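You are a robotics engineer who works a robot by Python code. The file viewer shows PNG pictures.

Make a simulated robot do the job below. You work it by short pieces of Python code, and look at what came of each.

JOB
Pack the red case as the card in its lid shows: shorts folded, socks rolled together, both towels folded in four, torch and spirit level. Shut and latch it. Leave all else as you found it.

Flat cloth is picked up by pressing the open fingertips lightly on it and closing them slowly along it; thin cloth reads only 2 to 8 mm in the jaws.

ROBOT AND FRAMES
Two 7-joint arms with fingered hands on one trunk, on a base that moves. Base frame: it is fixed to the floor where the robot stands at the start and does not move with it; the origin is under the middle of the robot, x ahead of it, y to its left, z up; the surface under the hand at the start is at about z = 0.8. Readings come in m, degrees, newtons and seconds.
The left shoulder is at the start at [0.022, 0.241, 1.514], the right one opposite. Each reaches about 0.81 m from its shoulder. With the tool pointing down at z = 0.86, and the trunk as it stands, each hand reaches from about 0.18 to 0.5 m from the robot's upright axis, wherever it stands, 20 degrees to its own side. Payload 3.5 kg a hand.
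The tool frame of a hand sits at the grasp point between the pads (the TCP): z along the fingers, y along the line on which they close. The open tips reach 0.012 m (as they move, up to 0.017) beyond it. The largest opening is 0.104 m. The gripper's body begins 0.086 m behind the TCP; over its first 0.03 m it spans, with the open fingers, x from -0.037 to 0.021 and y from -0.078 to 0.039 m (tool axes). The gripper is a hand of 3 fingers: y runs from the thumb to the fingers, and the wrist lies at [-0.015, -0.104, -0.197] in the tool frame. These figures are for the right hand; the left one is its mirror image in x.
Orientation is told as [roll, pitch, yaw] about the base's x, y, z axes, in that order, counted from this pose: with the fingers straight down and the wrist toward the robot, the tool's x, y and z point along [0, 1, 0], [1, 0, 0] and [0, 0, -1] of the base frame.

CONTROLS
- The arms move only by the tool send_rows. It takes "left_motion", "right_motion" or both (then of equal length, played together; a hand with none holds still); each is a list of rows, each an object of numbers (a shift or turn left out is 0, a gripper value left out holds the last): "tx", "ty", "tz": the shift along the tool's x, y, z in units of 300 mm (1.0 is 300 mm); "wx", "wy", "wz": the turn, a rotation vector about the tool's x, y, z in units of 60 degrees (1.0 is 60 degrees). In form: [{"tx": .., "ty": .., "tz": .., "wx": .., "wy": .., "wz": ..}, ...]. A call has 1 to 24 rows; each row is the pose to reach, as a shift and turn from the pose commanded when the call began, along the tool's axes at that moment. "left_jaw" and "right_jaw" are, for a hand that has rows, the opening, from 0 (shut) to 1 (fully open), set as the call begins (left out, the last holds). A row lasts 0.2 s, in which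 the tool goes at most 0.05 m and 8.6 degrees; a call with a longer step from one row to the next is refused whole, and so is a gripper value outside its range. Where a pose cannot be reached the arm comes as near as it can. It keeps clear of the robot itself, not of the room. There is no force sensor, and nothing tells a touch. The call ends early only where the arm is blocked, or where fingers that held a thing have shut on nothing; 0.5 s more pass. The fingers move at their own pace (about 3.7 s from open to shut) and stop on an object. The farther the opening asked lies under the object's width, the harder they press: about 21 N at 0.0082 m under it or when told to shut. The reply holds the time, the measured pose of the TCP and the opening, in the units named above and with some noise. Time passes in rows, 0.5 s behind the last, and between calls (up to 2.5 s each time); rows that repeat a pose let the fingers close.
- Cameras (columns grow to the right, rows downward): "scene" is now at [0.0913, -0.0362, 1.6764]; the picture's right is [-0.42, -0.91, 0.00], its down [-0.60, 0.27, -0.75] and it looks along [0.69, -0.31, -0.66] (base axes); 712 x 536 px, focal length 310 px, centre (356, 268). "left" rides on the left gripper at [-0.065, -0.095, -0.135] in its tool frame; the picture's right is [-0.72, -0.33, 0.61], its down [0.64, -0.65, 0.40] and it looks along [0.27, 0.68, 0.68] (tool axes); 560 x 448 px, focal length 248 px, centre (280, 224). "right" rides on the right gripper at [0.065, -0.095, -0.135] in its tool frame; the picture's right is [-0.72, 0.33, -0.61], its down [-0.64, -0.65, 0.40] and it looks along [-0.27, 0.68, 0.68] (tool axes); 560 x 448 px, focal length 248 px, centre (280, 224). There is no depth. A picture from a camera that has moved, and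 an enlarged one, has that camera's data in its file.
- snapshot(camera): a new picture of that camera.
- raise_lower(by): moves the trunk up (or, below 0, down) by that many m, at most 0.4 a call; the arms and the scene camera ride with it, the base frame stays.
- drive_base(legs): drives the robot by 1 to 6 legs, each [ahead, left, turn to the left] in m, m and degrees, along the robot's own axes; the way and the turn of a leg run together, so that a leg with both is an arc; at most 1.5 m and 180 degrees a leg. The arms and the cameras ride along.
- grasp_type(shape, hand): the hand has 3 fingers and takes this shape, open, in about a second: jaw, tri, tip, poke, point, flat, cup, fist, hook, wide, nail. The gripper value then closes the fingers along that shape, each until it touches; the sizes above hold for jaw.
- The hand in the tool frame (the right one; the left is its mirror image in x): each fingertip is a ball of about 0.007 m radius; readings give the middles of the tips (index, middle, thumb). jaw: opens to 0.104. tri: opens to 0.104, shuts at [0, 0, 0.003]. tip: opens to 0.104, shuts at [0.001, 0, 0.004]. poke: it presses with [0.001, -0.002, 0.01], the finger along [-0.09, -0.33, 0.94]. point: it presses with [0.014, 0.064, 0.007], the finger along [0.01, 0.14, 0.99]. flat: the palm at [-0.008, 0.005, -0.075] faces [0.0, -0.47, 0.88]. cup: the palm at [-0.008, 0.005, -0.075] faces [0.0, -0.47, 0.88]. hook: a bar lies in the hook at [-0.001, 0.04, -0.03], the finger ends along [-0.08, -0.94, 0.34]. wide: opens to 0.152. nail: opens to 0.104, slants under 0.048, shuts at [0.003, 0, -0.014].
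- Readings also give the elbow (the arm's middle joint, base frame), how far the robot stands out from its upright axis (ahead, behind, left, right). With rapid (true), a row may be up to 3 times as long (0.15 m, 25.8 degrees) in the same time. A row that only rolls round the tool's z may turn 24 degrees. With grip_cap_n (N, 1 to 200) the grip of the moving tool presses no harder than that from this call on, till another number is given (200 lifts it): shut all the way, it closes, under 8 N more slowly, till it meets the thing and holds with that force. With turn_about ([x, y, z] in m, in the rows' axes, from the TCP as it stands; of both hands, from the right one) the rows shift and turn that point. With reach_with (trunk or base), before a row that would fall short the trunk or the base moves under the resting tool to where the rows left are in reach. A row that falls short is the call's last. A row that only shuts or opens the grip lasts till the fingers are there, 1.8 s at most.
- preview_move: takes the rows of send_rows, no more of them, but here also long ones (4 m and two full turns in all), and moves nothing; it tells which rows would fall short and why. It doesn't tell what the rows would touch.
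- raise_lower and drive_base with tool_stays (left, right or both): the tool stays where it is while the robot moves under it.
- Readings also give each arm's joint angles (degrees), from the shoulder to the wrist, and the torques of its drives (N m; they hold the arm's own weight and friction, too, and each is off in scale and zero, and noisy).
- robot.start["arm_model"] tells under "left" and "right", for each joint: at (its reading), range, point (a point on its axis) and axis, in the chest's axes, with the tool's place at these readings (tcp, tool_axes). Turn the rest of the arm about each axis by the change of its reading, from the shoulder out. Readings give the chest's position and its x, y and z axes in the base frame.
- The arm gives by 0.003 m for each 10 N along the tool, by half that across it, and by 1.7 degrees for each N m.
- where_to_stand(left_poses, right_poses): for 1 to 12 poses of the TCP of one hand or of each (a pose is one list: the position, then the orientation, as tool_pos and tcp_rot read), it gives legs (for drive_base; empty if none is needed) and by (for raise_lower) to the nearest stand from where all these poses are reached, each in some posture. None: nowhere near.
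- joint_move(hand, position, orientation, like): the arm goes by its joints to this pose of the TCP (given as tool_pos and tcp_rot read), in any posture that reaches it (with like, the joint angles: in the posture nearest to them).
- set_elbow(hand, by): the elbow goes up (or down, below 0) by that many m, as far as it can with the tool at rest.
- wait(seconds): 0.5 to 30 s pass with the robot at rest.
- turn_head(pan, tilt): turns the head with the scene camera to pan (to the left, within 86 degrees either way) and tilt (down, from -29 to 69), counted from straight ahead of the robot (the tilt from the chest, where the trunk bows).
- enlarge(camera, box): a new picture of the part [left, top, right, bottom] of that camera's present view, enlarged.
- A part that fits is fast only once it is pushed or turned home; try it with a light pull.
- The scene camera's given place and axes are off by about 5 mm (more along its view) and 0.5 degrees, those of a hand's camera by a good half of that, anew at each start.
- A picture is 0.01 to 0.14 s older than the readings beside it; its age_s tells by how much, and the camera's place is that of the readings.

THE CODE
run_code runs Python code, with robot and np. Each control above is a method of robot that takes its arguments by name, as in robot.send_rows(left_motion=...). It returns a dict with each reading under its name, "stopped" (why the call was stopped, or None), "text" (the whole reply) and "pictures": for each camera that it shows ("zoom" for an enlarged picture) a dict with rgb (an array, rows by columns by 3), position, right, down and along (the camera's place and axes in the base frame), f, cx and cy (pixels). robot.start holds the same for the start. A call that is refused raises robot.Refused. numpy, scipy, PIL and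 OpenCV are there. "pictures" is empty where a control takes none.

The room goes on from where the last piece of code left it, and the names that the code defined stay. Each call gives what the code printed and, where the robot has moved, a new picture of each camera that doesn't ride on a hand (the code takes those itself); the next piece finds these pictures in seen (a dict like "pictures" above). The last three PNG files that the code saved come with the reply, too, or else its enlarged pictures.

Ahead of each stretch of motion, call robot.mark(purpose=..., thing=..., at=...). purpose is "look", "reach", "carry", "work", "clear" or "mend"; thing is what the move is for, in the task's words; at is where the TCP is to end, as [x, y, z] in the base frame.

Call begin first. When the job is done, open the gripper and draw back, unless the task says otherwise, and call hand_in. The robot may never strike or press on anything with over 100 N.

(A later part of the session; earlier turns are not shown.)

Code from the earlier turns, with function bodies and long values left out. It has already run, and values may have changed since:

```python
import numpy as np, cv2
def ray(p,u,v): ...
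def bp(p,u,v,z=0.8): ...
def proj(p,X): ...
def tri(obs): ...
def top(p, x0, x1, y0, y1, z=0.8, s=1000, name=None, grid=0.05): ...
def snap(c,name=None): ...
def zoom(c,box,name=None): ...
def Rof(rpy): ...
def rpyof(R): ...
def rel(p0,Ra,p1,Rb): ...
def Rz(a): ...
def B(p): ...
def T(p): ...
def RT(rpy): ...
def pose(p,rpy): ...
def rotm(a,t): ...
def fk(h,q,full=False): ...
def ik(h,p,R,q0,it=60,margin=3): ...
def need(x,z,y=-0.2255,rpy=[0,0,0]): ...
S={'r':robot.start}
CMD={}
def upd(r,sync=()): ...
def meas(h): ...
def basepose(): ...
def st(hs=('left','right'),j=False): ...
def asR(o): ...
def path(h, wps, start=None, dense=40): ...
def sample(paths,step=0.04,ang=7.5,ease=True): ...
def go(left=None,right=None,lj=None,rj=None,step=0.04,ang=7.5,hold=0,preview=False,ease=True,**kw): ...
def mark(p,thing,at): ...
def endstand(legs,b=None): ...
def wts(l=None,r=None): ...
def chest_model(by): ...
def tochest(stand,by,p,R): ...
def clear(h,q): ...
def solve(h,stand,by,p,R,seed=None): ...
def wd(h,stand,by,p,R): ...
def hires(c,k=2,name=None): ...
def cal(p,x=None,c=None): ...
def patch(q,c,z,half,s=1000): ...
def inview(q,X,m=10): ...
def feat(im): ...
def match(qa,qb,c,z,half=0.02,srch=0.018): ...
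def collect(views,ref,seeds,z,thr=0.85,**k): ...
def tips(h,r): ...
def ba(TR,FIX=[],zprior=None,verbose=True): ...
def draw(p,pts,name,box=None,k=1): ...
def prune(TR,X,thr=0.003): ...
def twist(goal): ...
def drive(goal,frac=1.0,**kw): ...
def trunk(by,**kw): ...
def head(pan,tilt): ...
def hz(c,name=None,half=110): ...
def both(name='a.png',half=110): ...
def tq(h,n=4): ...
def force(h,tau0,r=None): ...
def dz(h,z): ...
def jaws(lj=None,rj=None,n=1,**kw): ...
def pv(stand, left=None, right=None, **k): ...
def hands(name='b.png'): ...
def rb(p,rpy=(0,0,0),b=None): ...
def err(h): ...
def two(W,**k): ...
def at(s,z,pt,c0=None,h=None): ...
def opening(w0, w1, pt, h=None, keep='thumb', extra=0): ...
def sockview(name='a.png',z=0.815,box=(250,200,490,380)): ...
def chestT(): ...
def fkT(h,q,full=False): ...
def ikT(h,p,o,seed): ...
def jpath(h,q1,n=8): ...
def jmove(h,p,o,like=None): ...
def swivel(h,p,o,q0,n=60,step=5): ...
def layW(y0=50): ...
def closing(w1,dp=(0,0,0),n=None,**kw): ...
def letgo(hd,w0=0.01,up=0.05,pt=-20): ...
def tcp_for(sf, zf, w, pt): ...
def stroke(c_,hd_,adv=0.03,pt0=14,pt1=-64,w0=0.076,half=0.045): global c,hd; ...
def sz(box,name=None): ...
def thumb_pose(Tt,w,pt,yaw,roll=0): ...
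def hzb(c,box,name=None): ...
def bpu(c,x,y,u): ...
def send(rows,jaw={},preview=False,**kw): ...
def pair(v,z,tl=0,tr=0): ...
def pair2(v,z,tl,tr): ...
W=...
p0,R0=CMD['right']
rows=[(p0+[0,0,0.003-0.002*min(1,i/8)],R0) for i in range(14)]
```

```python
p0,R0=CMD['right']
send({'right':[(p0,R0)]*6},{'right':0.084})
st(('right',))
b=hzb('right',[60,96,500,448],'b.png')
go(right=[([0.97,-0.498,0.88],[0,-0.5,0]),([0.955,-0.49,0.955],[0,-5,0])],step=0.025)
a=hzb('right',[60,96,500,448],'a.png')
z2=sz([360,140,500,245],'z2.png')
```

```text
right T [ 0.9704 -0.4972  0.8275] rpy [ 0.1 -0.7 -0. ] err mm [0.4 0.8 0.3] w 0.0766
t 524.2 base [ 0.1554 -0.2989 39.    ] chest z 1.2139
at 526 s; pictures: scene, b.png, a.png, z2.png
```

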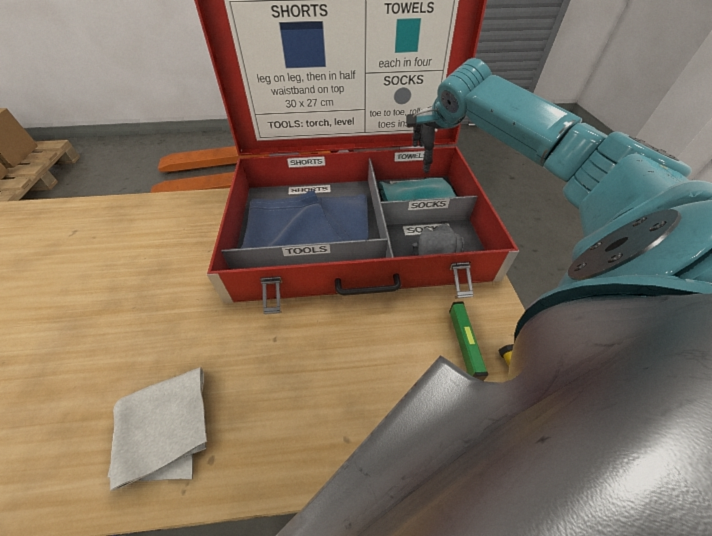

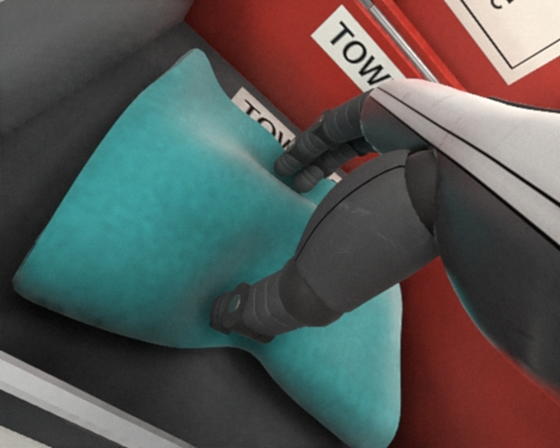

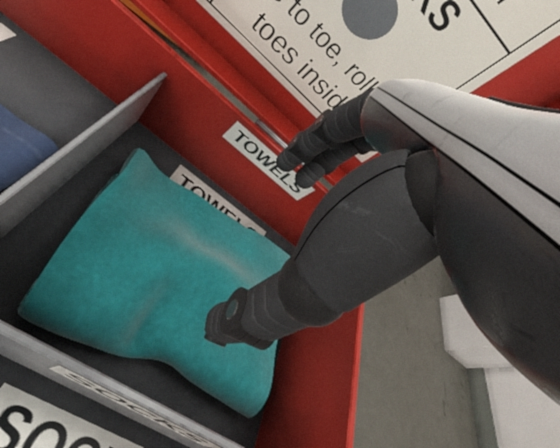

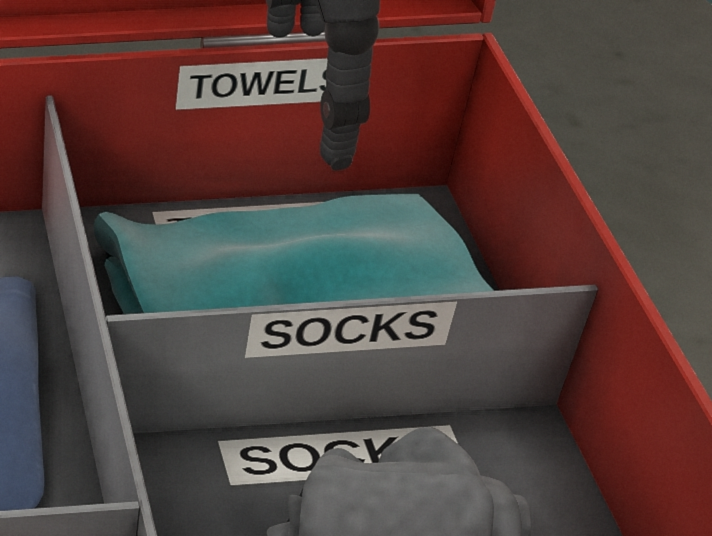

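```python
ca,cz=cal(a),cal(z2)
top(ca,0.86,1.09,-0.64,-0.36,z=0.822,s=2800,name='t.png',grid=0.02)
print('far-left corner',tri([(cz,103,213),(ca,139,150)]))
print('hump',tri([(cz,235,246),(ca,178,232)]))
print('hump2',tri([(cz,330,236),(ca,240,268)]))
zb=hzb('right',[60,190,300,430],'zb.png')
```

```text
far-left corner (array([ 1.0317, -0.4063,  0.8311]), [array([-0.5, -0.3]), array([0.1, 0.4])])
hump (array([ 0.9896, -0.4731,  0.8344]), [array([0.8, 0. ]), array([-0.4, -0.4])])
hump2 (array([ 0.9948, -0.5315,  0.8357]), [array([ 9.6, -3.6]), array([-5.5, -2.7])])
at 526 s; pictures: t.png, zb.png
```

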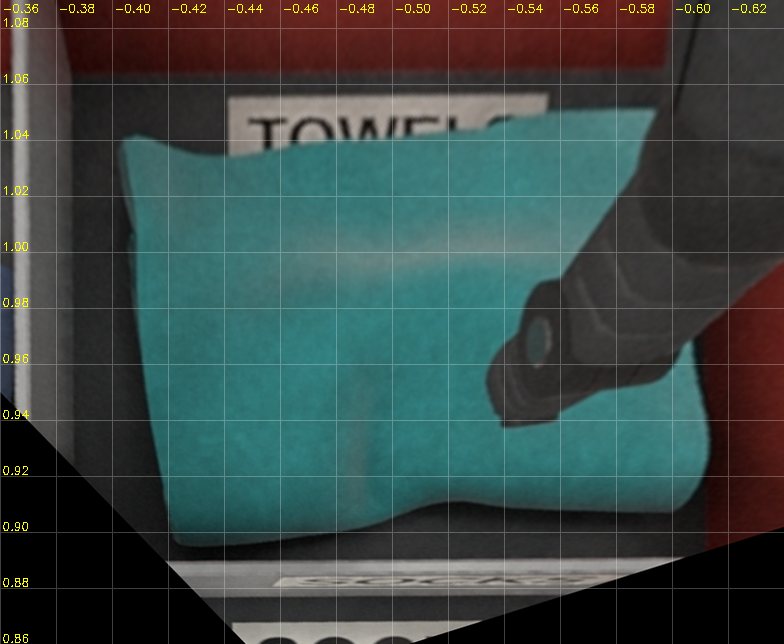

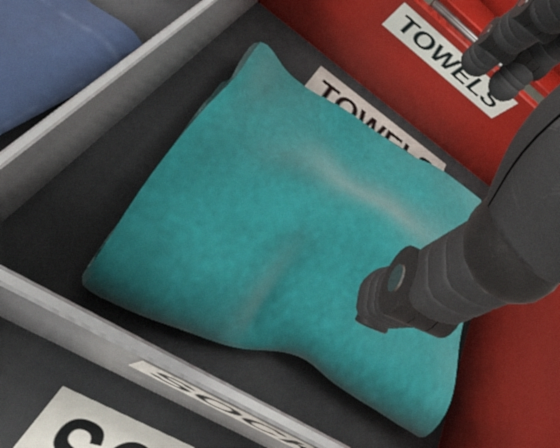

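```python
for gap,lean in [(0.085,0),(0.075,0),(0.065,0),(0.075,8)]:
    L=[rb([0.50,0.2,0.93],[0,0,-50]),rb([0.42+gap,0.1,0.9],[-lean,0,-90]),rb([0.42+gap,0.0,0.86],[-lean,0,-90])]
    R_=[rb([0.45,-0.3,0.95],[0,0,20]),rb([0.42,-0.1,0.9],[-lean,0,90]),rb([0.42,0.0,0.86],[-lean,0,90])]
    print(gap,lean,go(left=L,right=R_,preview=True))
```

```text
0.085 0 every row is in reach
0.075 0 every row is in reach
0.065 0 every row is in reach
0.075 8 every row is in reach
at 526 s; pictures: scene
```

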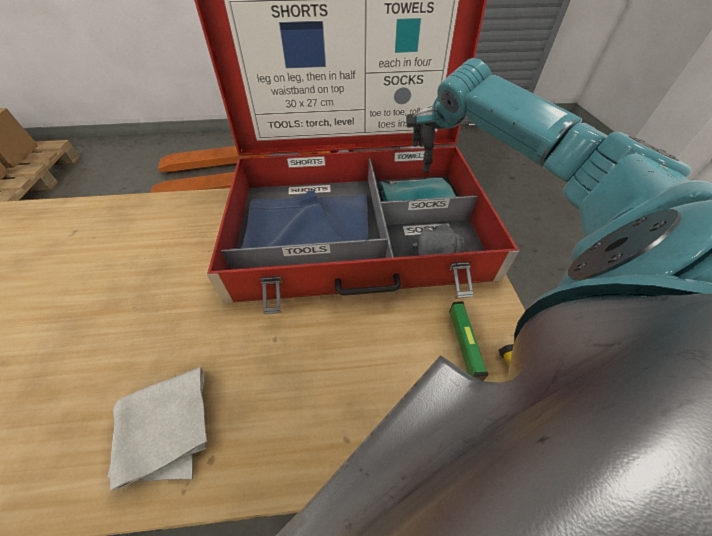

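```python
mark('mend','white towel',[0.37,-0.02,0.813])
W=[([0.86,-0.44,0.985],[0,-8,10]),rb([0.48,-0.24,0.97],[0,-10,20])]
L=[rb([0.46,0.22,0.955],[0,-8,-20]),rb([0.46,0.17,0.95],[0,-5,-45])]
t=go(left=L,right=W,preview=True); print(t)
go(left=L,right=W,lj=0.032,rj=0.034)
head(0,60)
drive((-0.07,0.05,0))
st(j=True)
z2=sz([325,205,445,315],'z2.png')
top(cal(z2),0.32,0.56,-0.10,0.14,z=0.808,s=3300,name='t.png',grid=0.02)
```

```text
every row is in reach
left T [0.3916 0.2131 0.95  ] rpy [  0.   -4.9 -45.1] err mm [0. 0. 0.] w 0.033
right T [ 0.411  -0.1964  0.9691] rpy [ -0.  -10.1  20. ] err mm [0. 0. 0.] w 0.0336
t 533.8 base [-0.074  0.045  0.3  ] chest z 1.213
left T [0.3916 0.2131 0.95  ] rpy [  0.   -4.9 -45.1] err mm [0. 0. 0.] w 0.033
   q [48.8, 53.2, -46.2, 120.8, 61.2, -63.3, 9.5] tq [8.9, 4.49, 5.12, 2.25, -0.04, 0.56, 0.05] elbow [0.1351 0.5143 1.077 ]
right T [ 0.411  -0.1964  0.9691] rpy [ -0.  -10.1  20. ] err mm [0. 0. 0.] w 0.0336
   q [34.0, 56.8, -28.6, 127.1, 44.6, -67.6, 29.9] tq [10.56, 7.27, 6.88, 2.82, -0.08, 0.51, 0.01] elbow [ 0.0925 -0.4409  1.065 ]
t 533.8 base [-0.074  0.045  0.3  ] chest z 1.213
at 534 s; pictures: scene, z2.png, t.png
```

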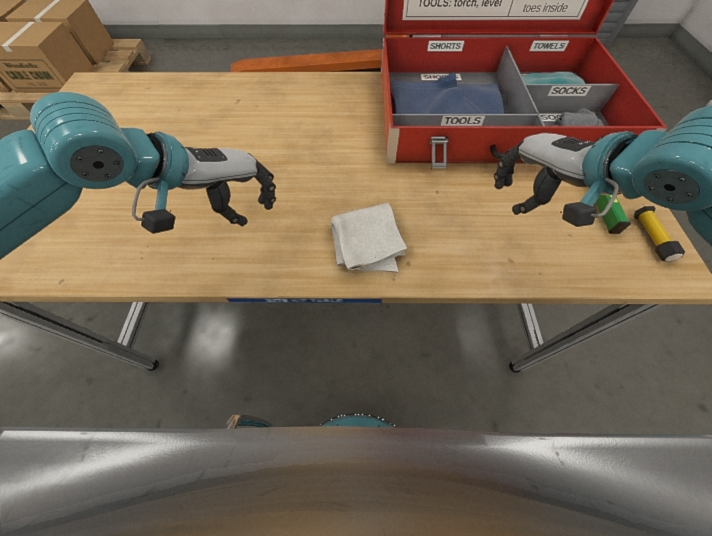

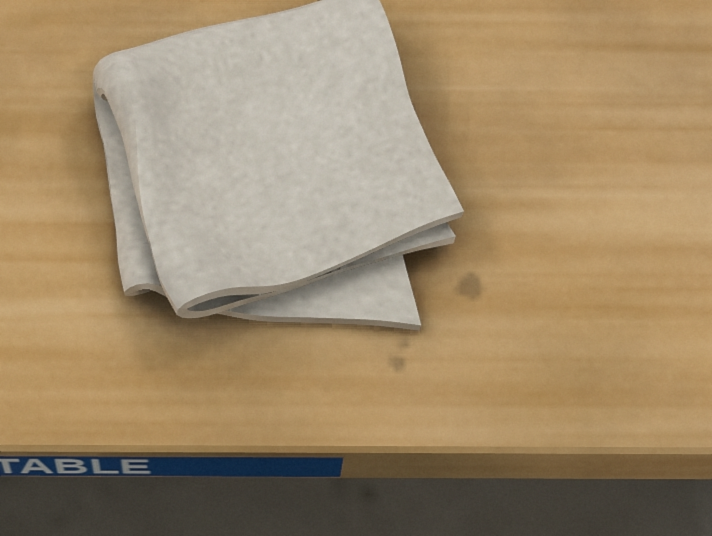

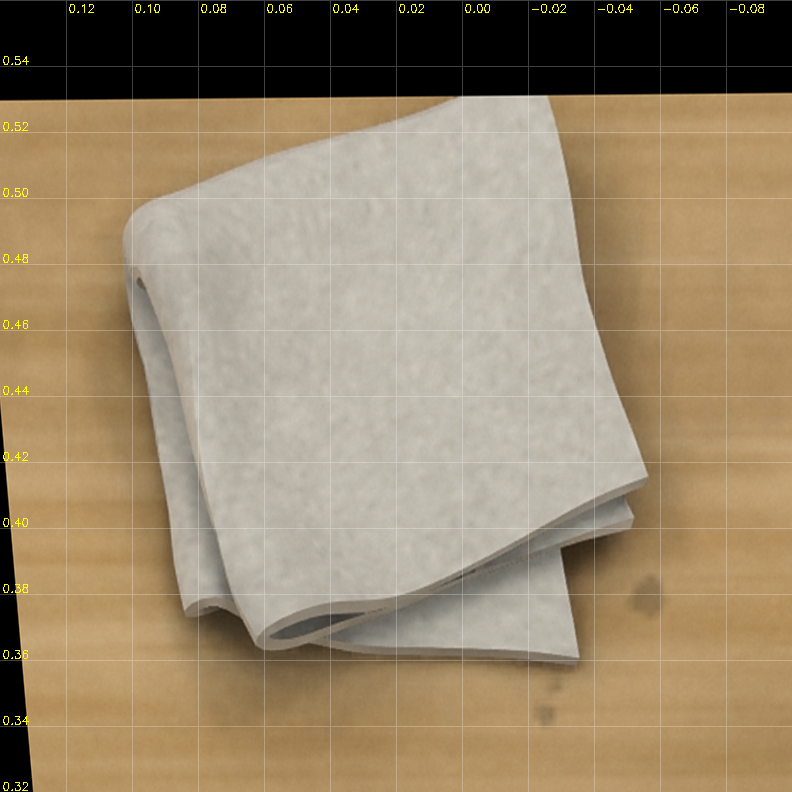

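```python
PL=np.array([0.3725,-0.0235])
L=[([0.375,0.05,0.90],[0,0,-80]),([*PL,0.86],[0,1.5,-90]),([*PL,0.825],[0,1.5,-90])]
t=go(left=L,preview=True); print(t)
if go(left=L,lj=0.031,step=0.035):
    go(left=dz('left',0.8112),step=0.005)
st(('left',),j=True)
za=hz('left','za.png',half=100)
z2=sz([335,215,435,295],'z2.png')
```

```text
every row is in reach
left T [ 0.3728 -0.0239  0.813 ] rpy [ -0.1   1.6 -89.7] err mm [ 0.3 -0.4  1.8] w 0.0319
   q [56.3, 8.3, -67.9, 76.1, 67.4, -62.3, -35.5] tq [10.78, -2.38, 3.64, 2.86, 0.14, 0.4, -0.04] elbow [0.225  0.3027 1.022 ]
t 538.0 base [-0.0742  0.0455  0.3   ] chest z 1.213
at 538 s; pictures: scene, za.png, z2.png
```

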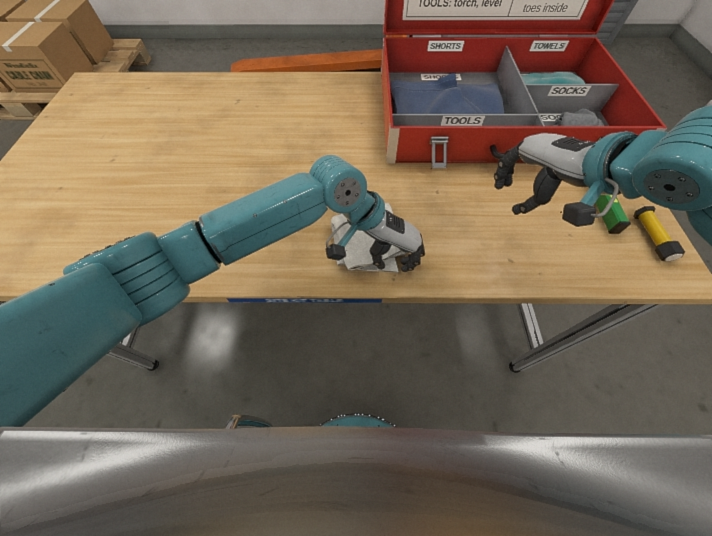

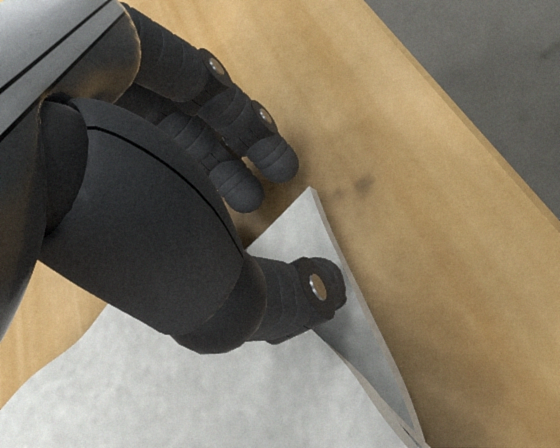

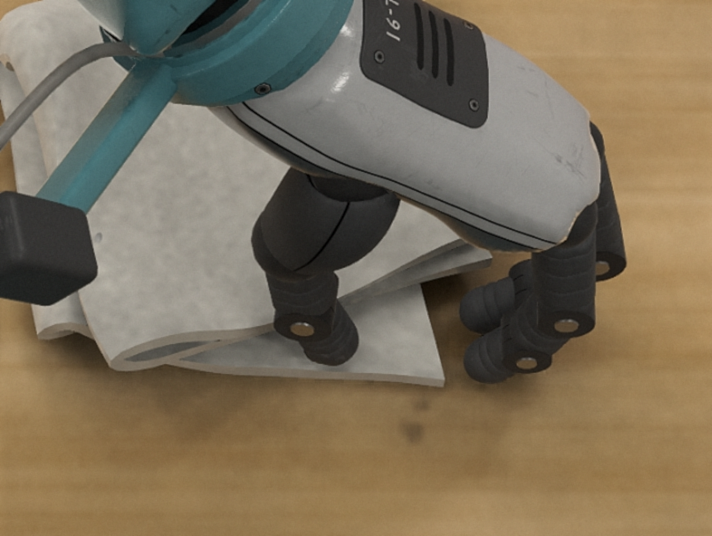

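```python
p0,R0=CMD['left']; R1=Rof([0,-0.5,-90])
send({'left':[(p0+[0,0,-0.0005],R1)]*9},{'left':0},grip_cap_n=18)
st(('left',))
za=hz('left','za.png',half=100)
z2=sz([335,215,435,295],'z2.png')
```

```text
left T [ 0.3731 -0.0236  0.8132] rpy [  0.1  -0.4 -90. ] err mm [ 0.6 -0.1  2.5] w 0.0
t 540.2 base [-0.0741  0.0455  0.3   ] chest z 1.213
at 540 s; pictures: scene, za.png, z2.png
```

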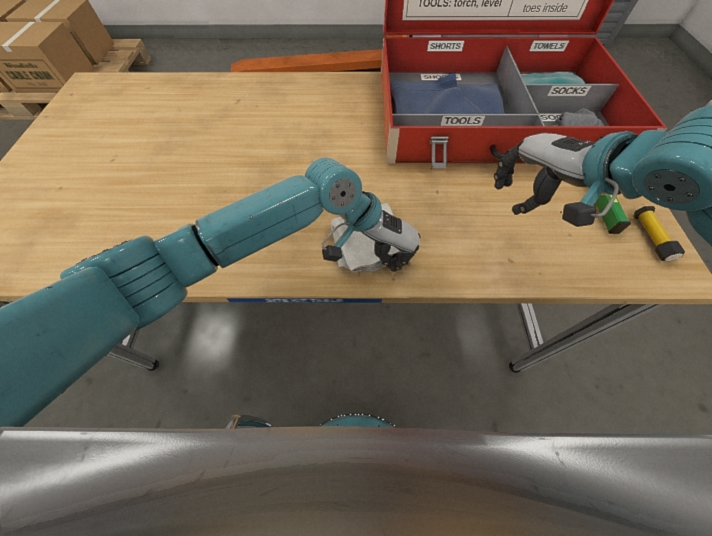

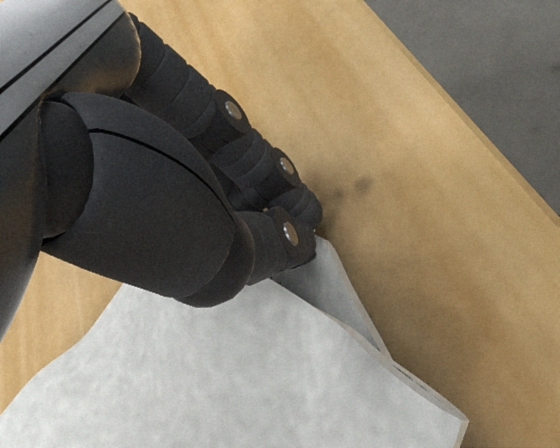

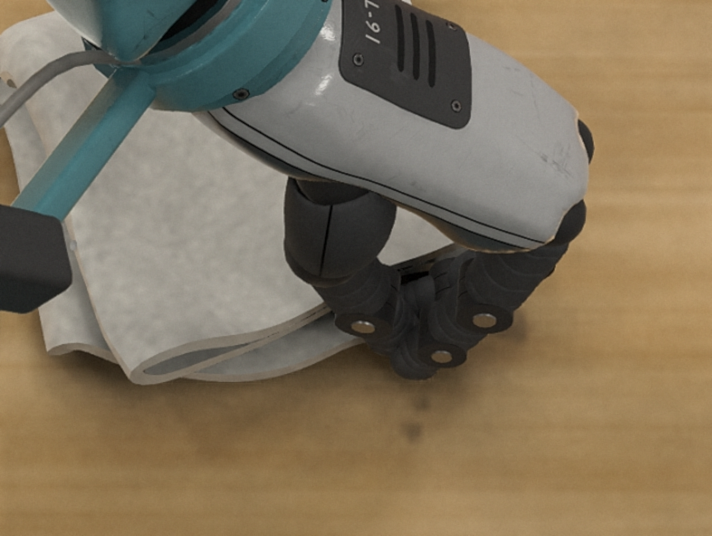

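```python
go(left=[([0.375,-0.02,0.84],[0,0,-90]),([0.39,0.0,0.89],[0,0,-90])],step=0.015)
st(('left',))
za=hz('left','za.png',half=170)
z2=sz([310,185,450,295],'z2.png')
```

```text
left T [0.3903 0.0004 0.8912] rpy [  0.1   0.  -90. ] err mm [0.3 0.4 1.2] w 0.0
t 542.5 base [-0.0741  0.0455  0.3   ] chest z 1.2127
at 543 s; pictures: scene, za.png, z2.png
```

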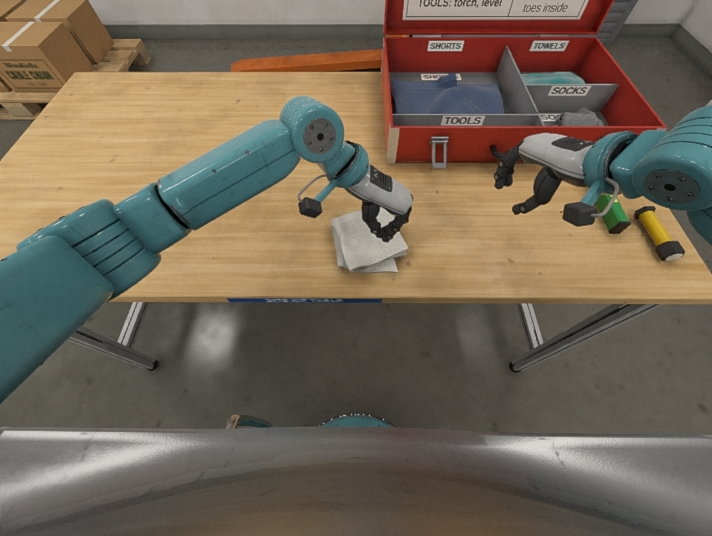

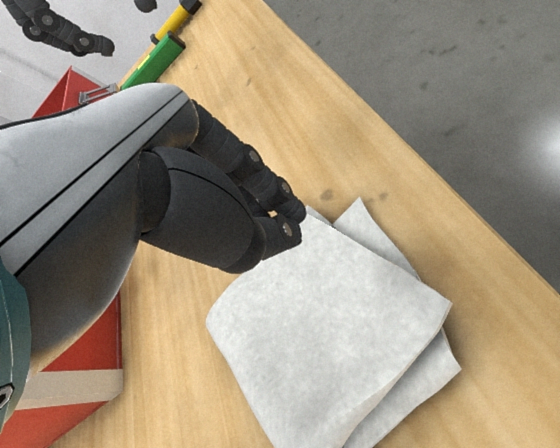

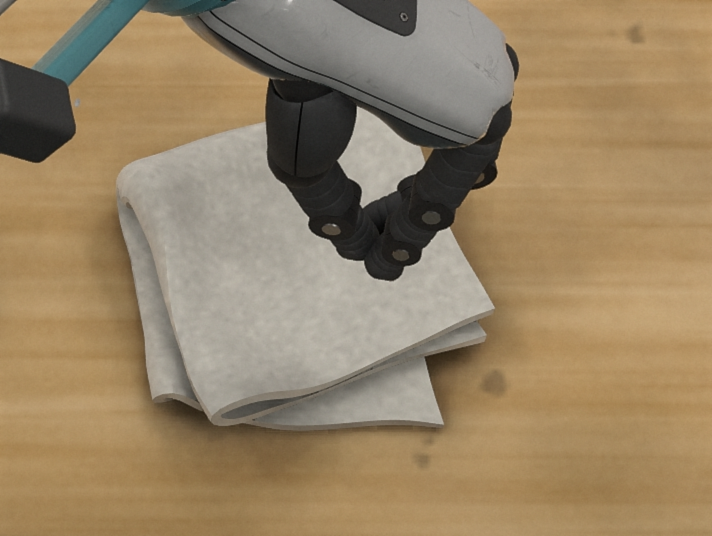

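```python
top(cal(z2),0.33,0.45,-0.08,0.10,z=0.807,s=4500,name='t.png',grid=0.02)
```

```text
at 543 s; pictures: t.png
```

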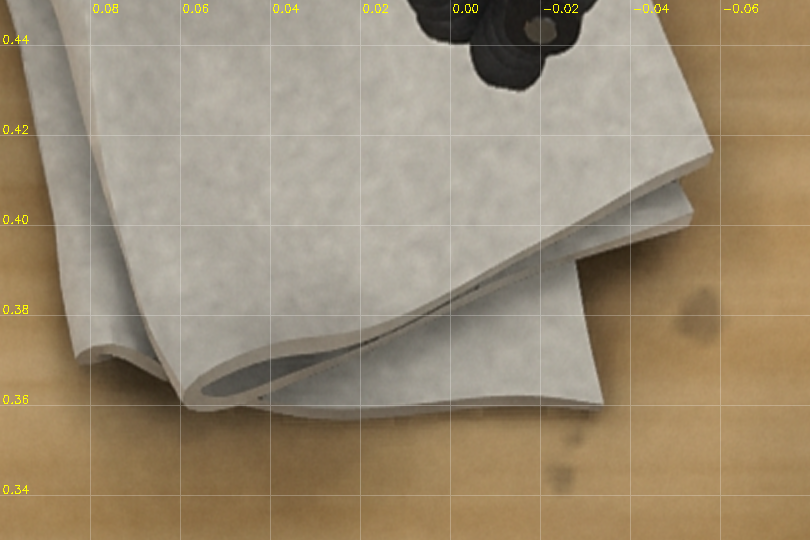

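```python
PL=np.array([0.3705,-0.004]); o=[0,-1,-80]
go(left=[([0.378,-0.002,0.865],o),([*PL,0.84],o),([*PL,0.825],o)],lj=0.034,step=0.011)
go(left=dz('left',0.8108),step=0.005)
st(('left',))
zb=hz('left','zb.png',half=100)
p0,R0=CMD['left']
send({'left':[(p0+[0,0,0.0003],R0)]*10},{'left':0},grip_cap_n=18)
st(('left',))
za=hz('left','za.png',half=100)
z2=sz([335,215,435,295],'z2.png')
```

```text
left T [ 0.3714 -0.0051  0.8174] rpy [  0.2  -1.  -79.9] err mm [ 0.9 -1.1  6.6] w 0.0351
t 545.5 base [-0.0742  0.0455  0.3   ] chest z 1.213
left T [ 0.3712 -0.0048  0.8133] rpy [  0.1  -1.1 -80. ] err mm [ 0.7 -0.8  2.2] w 0.0
t 549.3 base [-0.0741  0.0455  0.3   ] chest z 1.2128
at 549 s; pictures: scene, zb.png, za.png, z2.png
```

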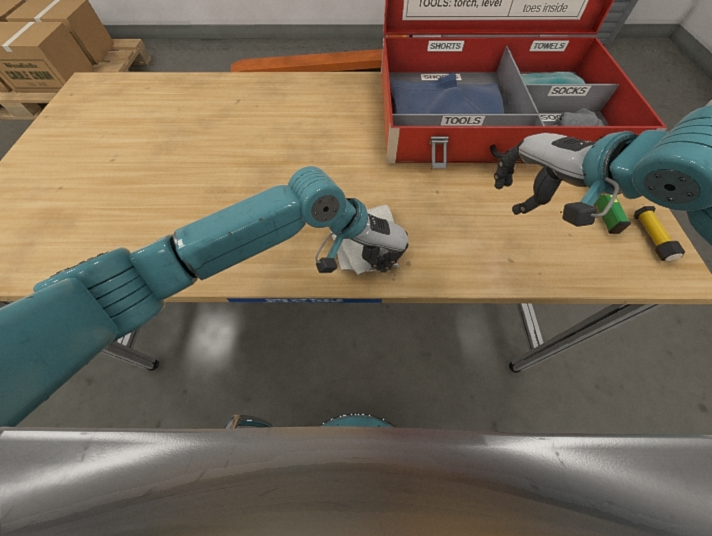

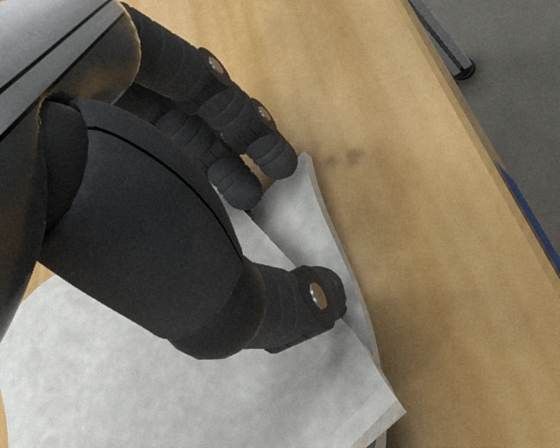

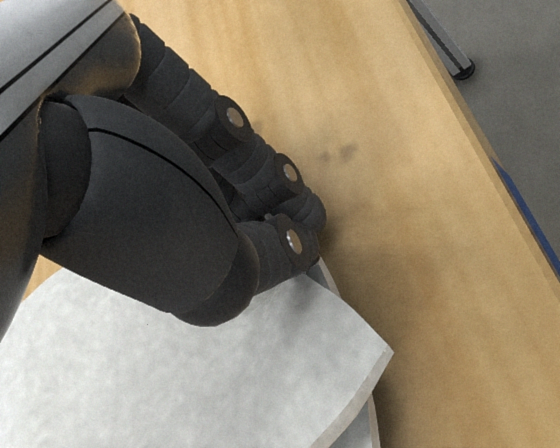

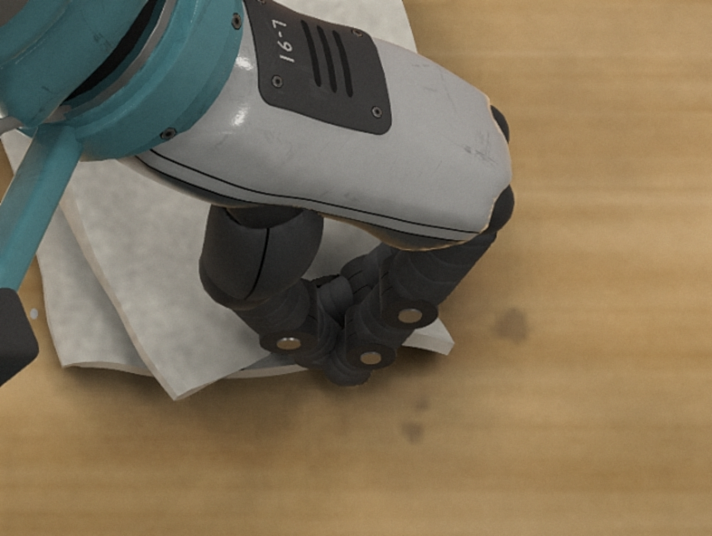

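```python
p0,R0=CMD['left']
go(left=[(p0+[0,0,0.03],R0),([0.375,0.08,0.89],[0,-3,-70]),([0.385,0.19,0.92],[0,-5,-50])],lj=0.032,step=0.025)
st(('left',))
z2=sz([320,195,430,290],'z2.png')
top(cal(z2),0.32,0.56,-0.10,0.14,z=0.808,s=3300,name='t.png',grid=0.02)
a,b=hands('a.png')
```

```text
left T [0.3852 0.1901 0.9209] rpy [  0.1  -4.9 -50. ] err mm [0.2 0.1 0.9] w 0.0313
t 551.9 base [-0.0741  0.0455  0.3   ] chest z 1.2122
at 552 s; pictures: scene, z2.png, t.png, a.png
```

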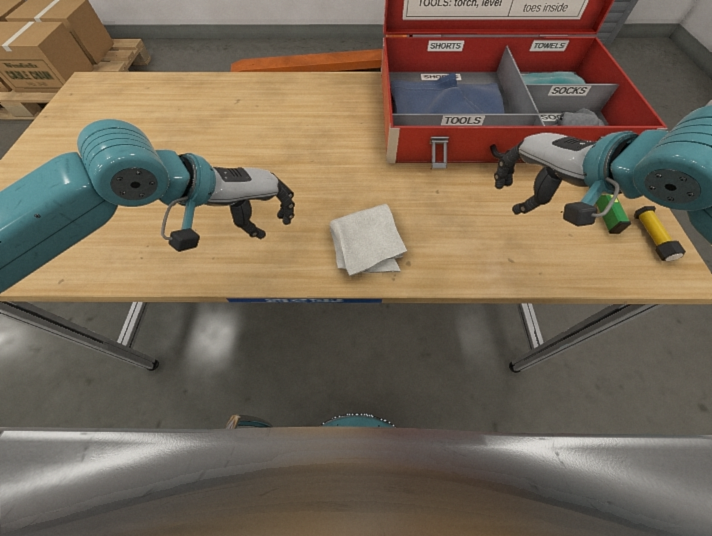

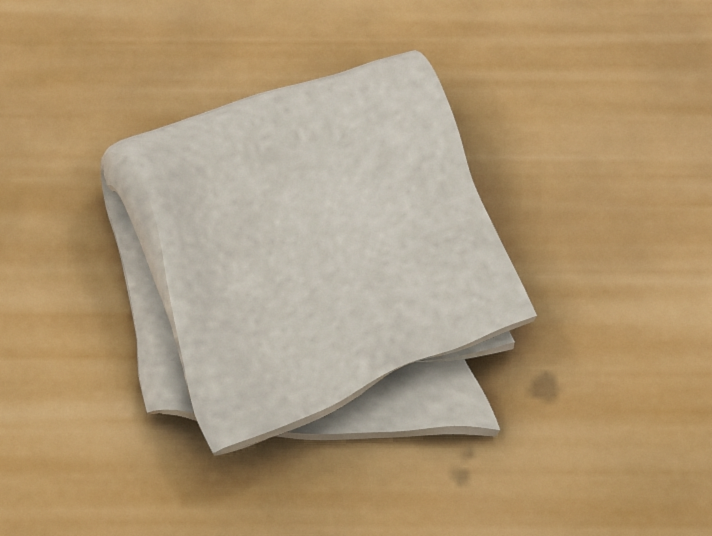

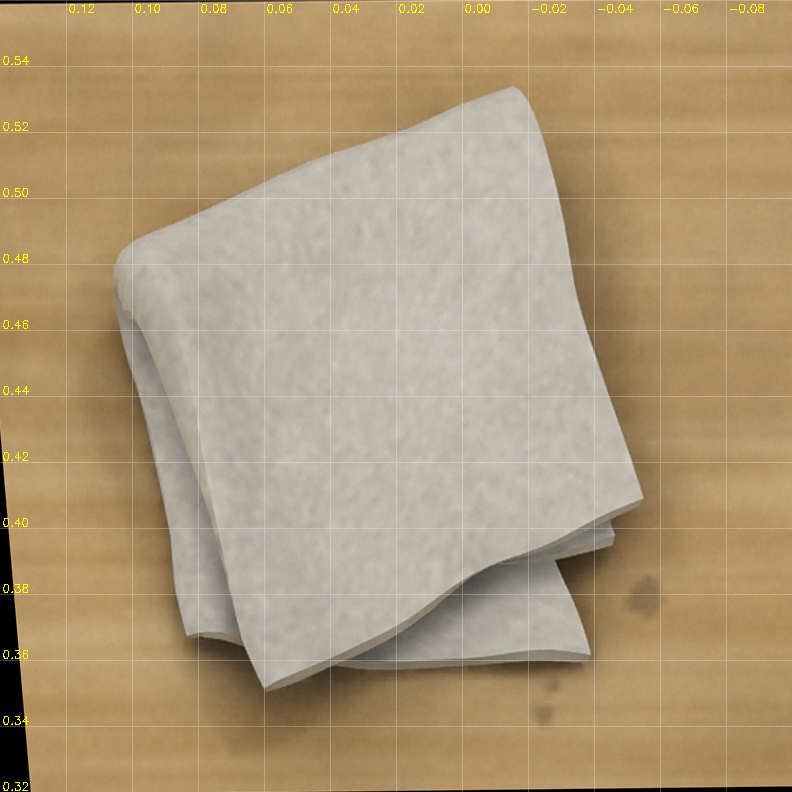

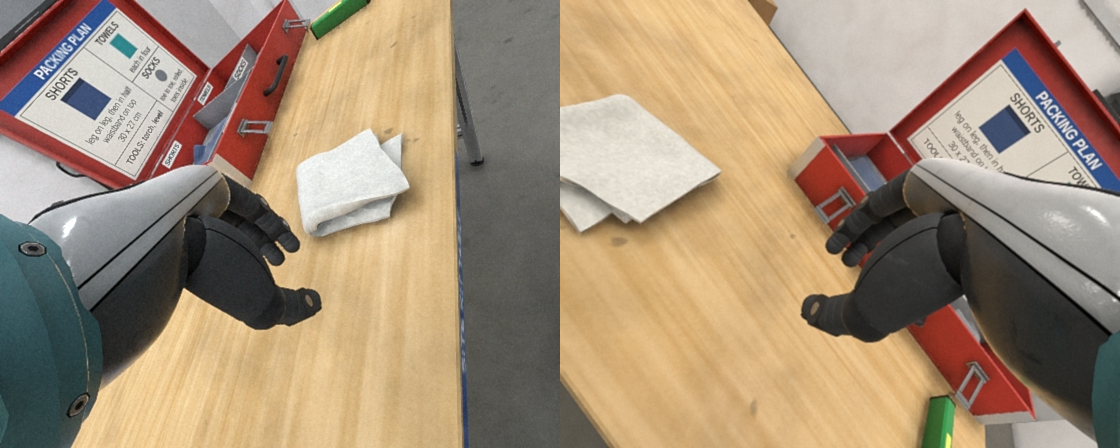

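```python
za=hzb('left',[285,115,435,235],'za.png')
zb=hzb('right',[0,85,180,245],'zb.png')
```

```text
at 552 s; pictures: za.png, zb.png
```

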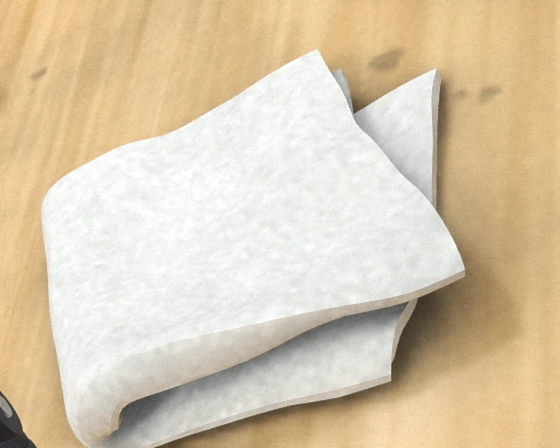

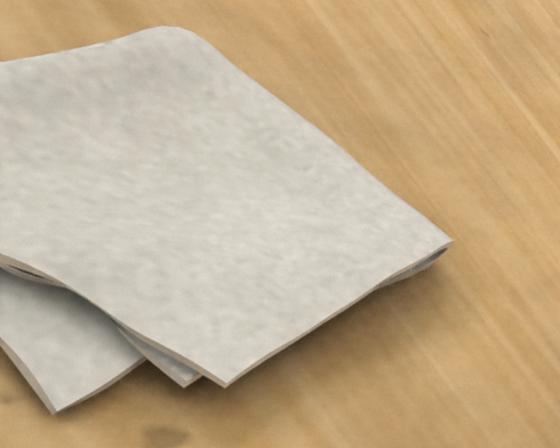

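```python
c1,ca,cb=cal(z2),cal(za),cal(zb)
print('A',tri([(c1,215,452),(ca,465,271)]))
print('B',tri([(c1,147,411),(ca,391,376)]))
print('1st',tri([(c1,536,316),(ca,317,50),(cb,225,382)]))
print('2nd',tri([(c1,514,345),(ca,341,69),(cb,184,383)]))
print('3rd',tri([(c1,499,430),(ca,436,69),(cb,54,409)]))
print('arch',tri([(c1,400,364),(cb,68,287)]))
print('fold end',tri([(c1,418,51),(cb,454,241)]))
```

```text
A (array([0.3459, 0.0594, 0.8177]), [array([-0.5,  2.1]), array([-2.7, -0.7])])
B (array([0.3688, 0.084 , 0.8053]), [array([-0.4,  1.9]), array([-2.4, -0.7])])
1st (array([ 0.4022, -0.0522,  0.8188]), [array([-0.9, -0.7]), array([-1.5, -0.3]), array([-1.9,  1.7])])
2nd (array([ 0.3947, -0.0451,  0.8121]), [array([-0.1, -1.5]), array([-0.3,  0.2]), array([-1.9,  1.1])])
3rd (array([ 0.3642, -0.0387,  0.8042]), [array([-1. , -0.5]), array([-1.7, -0.2]), array([-2.3,  1.9])])
arch (array([ 0.3824, -0.0042,  0.8176]), [array([-0. , -0.1]), array([-0.1,  0. ])])
fold end (array([ 0.5202, -0.0148,  0.8241]), [array([ 0.1, -2. ]), array([-1.4,  0.8])])
at 552 s; pictures: none, as the robot has not moved
```

```python
n_=np.array([np.cos(np.radians(103)),np.sin(np.radians(103)),0])
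E=np.array([0.420,-0.0465,0.8102])
W=[([0.415,-0.12,0.90],[0,-15,70]),thumb_pose(E-n_*0.018+[0,0,0.035],0.032,-24,103),thumb_pose(E-n_*0.014+[0,0,0.001],0.032,-24,103),thumb_pose(E+n_*0.001,0.032,-24,103)]
t=go(right=W,preview=True); print(t)
if 'every row' in t:
    go(right=W[:2],rj=0.032,step=0.03); go(right=W[2:],step=0.008)
st(('right',),j=True); print(tips('right',S['r']))
zb=hz('right','zb.png',half=90)
z2=sz([350,205,450,285],'z2.png')
```

```text
every row is in reach
right T [ 0.4151 -0.025   0.8233] rpy [  0.1 -24.  102.9] err mm [ 0.  -0.1  0.4] w 0.0321
   q [51.0, 19.0, -44.5, 55.3, 102.9, -79.5, -91.7] tq [16.0, 1.33, 4.74, 4.92, 0.77, -0.13, 0.02] elbow [ 0.2066 -0.2746  1.014 ]
t 557.6 base [-0.0741  0.0455  0.3   ] chest z 1.2122
[[ 0.4039 -0.0043  0.8289]
 [ 0.4208 -0.0008  0.829 ]
 [ 0.4202 -0.0449  0.8108]]
at 558 s; pictures: scene, zb.png, z2.png
```

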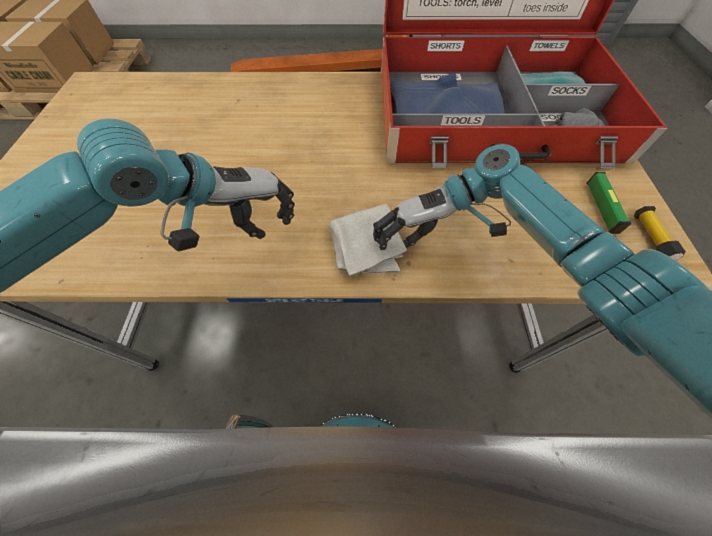

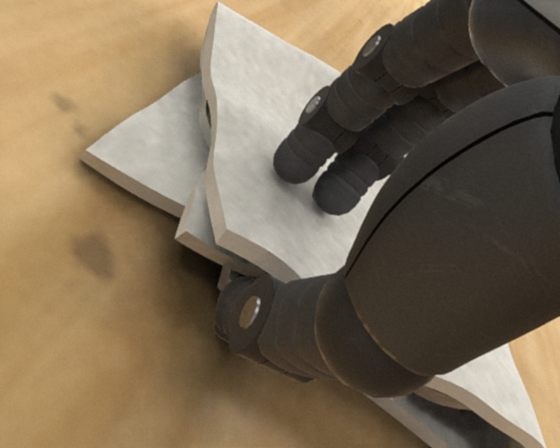

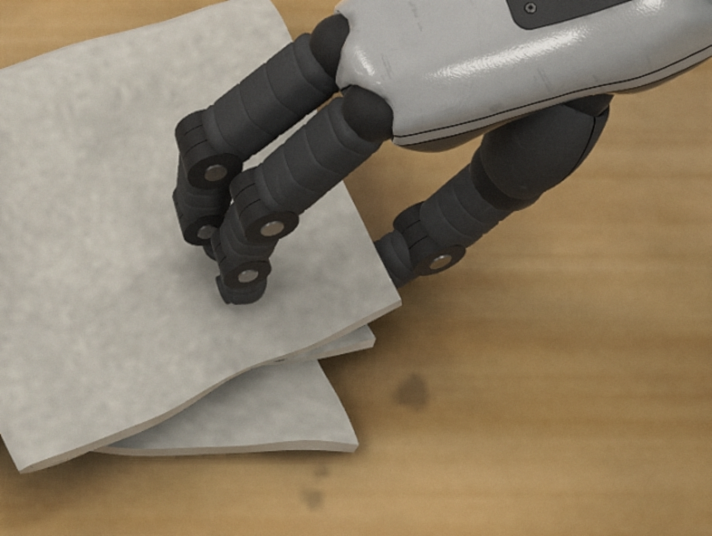

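```python
p0,R0=CMD['right']
go(right=[(p0+[0,0,0.005]+n_*0.003,R0)],step=0.004)
p0,R0=CMD['right']
rows=[(p0+n_*0.007*min(1,(i+1)/3)+[0,0,0.002*min(1,(i+1)/3)],R0) for i in range(9)]
send({'right':rows},{'right':0},grip_cap_n=18)
st(('right',))
zb=hz('right','zb.png',half=90)
z2=sz([350,205,450,285],'z2.png')
```

```text
right T [ 0.4131 -0.0152  0.8308] rpy [  0.1 -24.  102.9] err mm [ 0.3 -0.   0.9] w 0.0
t 560.4 base [-0.0741  0.0455  0.3   ] chest z 1.2122
at 560 s; pictures: scene, zb.png, z2.png
```

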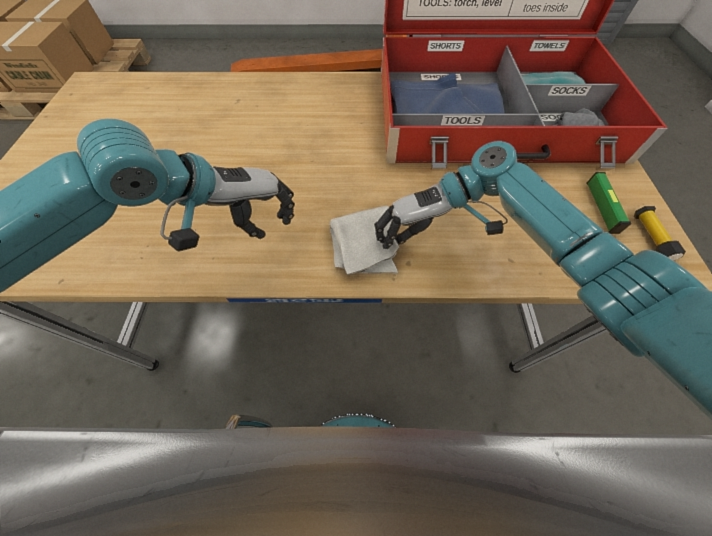

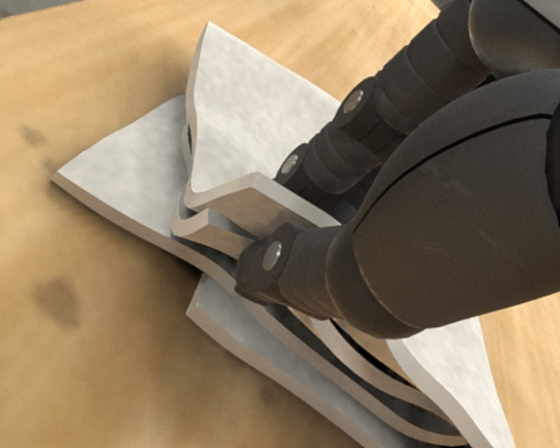

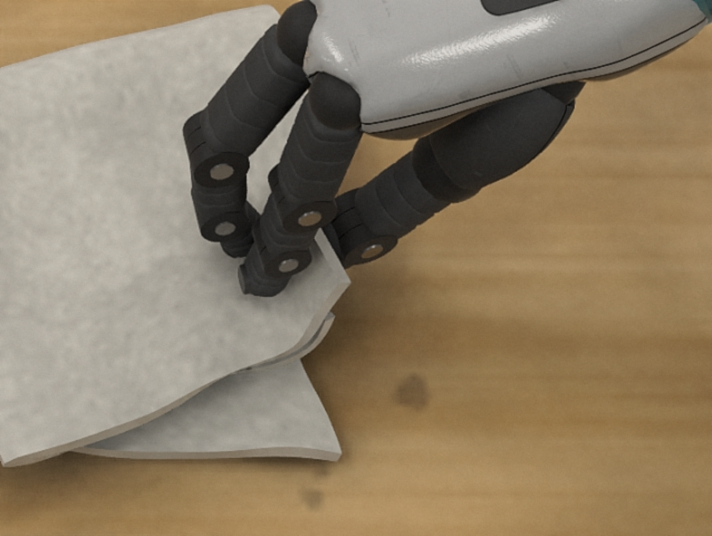

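```python
go(right=[([0.415,-0.01,0.86],[0,-20,100]),([0.44,0.01,0.93],[0,-10,85])],step=0.018)
st(('right',))
zb=hz('right','zb.png',half=170)
z2=sz([300,170,440,290],'z2.png')
za=hzb('left',[260,60,480,260],'za.png')
```

```text
right T [0.4402 0.0099 0.931 ] rpy [  0.  -10.   84.8] err mm [ 0.2 -0.1  1. ] w 0.0
t 562.1 base [-0.0742  0.0455  0.3   ] chest z 1.2132
at 562 s; pictures: scene, zb.png, z2.png, za.png
```

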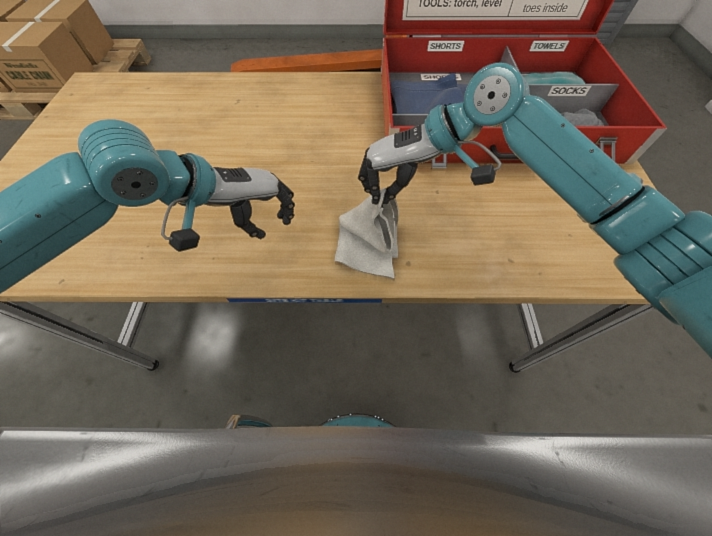

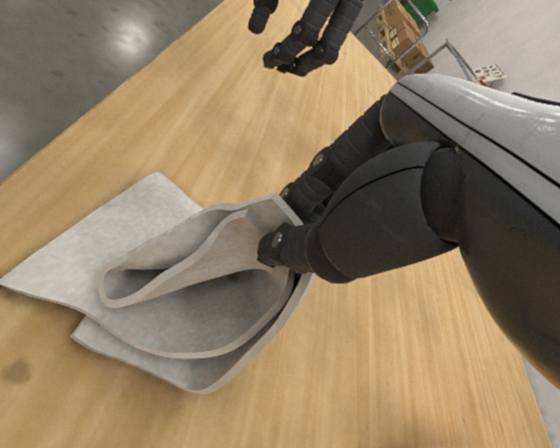

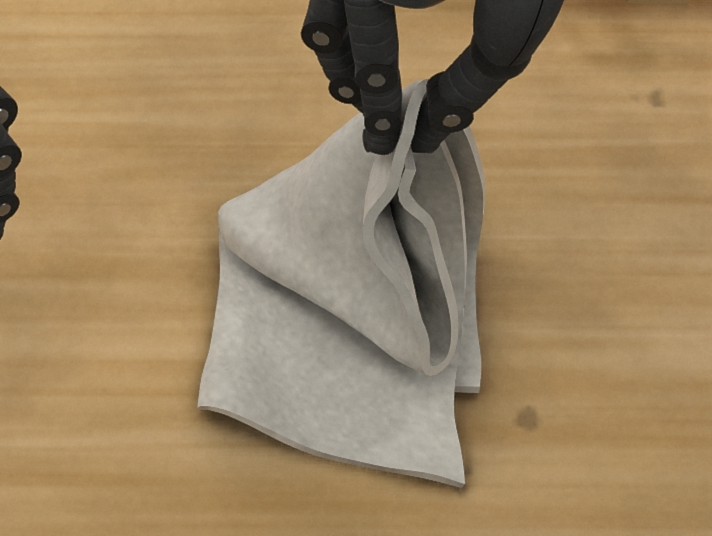

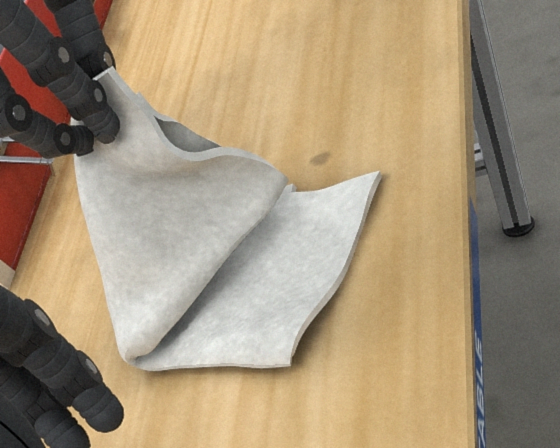

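```python
go(right=[([0.50,0.005,0.94],[0,-10,80]),([0.565,0.0,0.905],[0,-10,75])],step=0.02)
st(('right',))
z2=sz([300,170,440,290],'z2.png')
top(cal(z2),0.32,0.62,-0.12,0.16,z=0.807,s=2800,name='t.png',grid=0.02)
za=hzb('left',[260,60,480,260],'za.png')
```

```text
right T [ 0.5654 -0.0009  0.905 ] rpy [-0.  -9.9 74.8] err mm [ 0.4 -0.9  0. ] w 0.0
t 564.3 base [-0.0742  0.0455  0.3   ] chest z 1.2132
at 564 s; pictures: scene, z2.png, t.png, za.png
```

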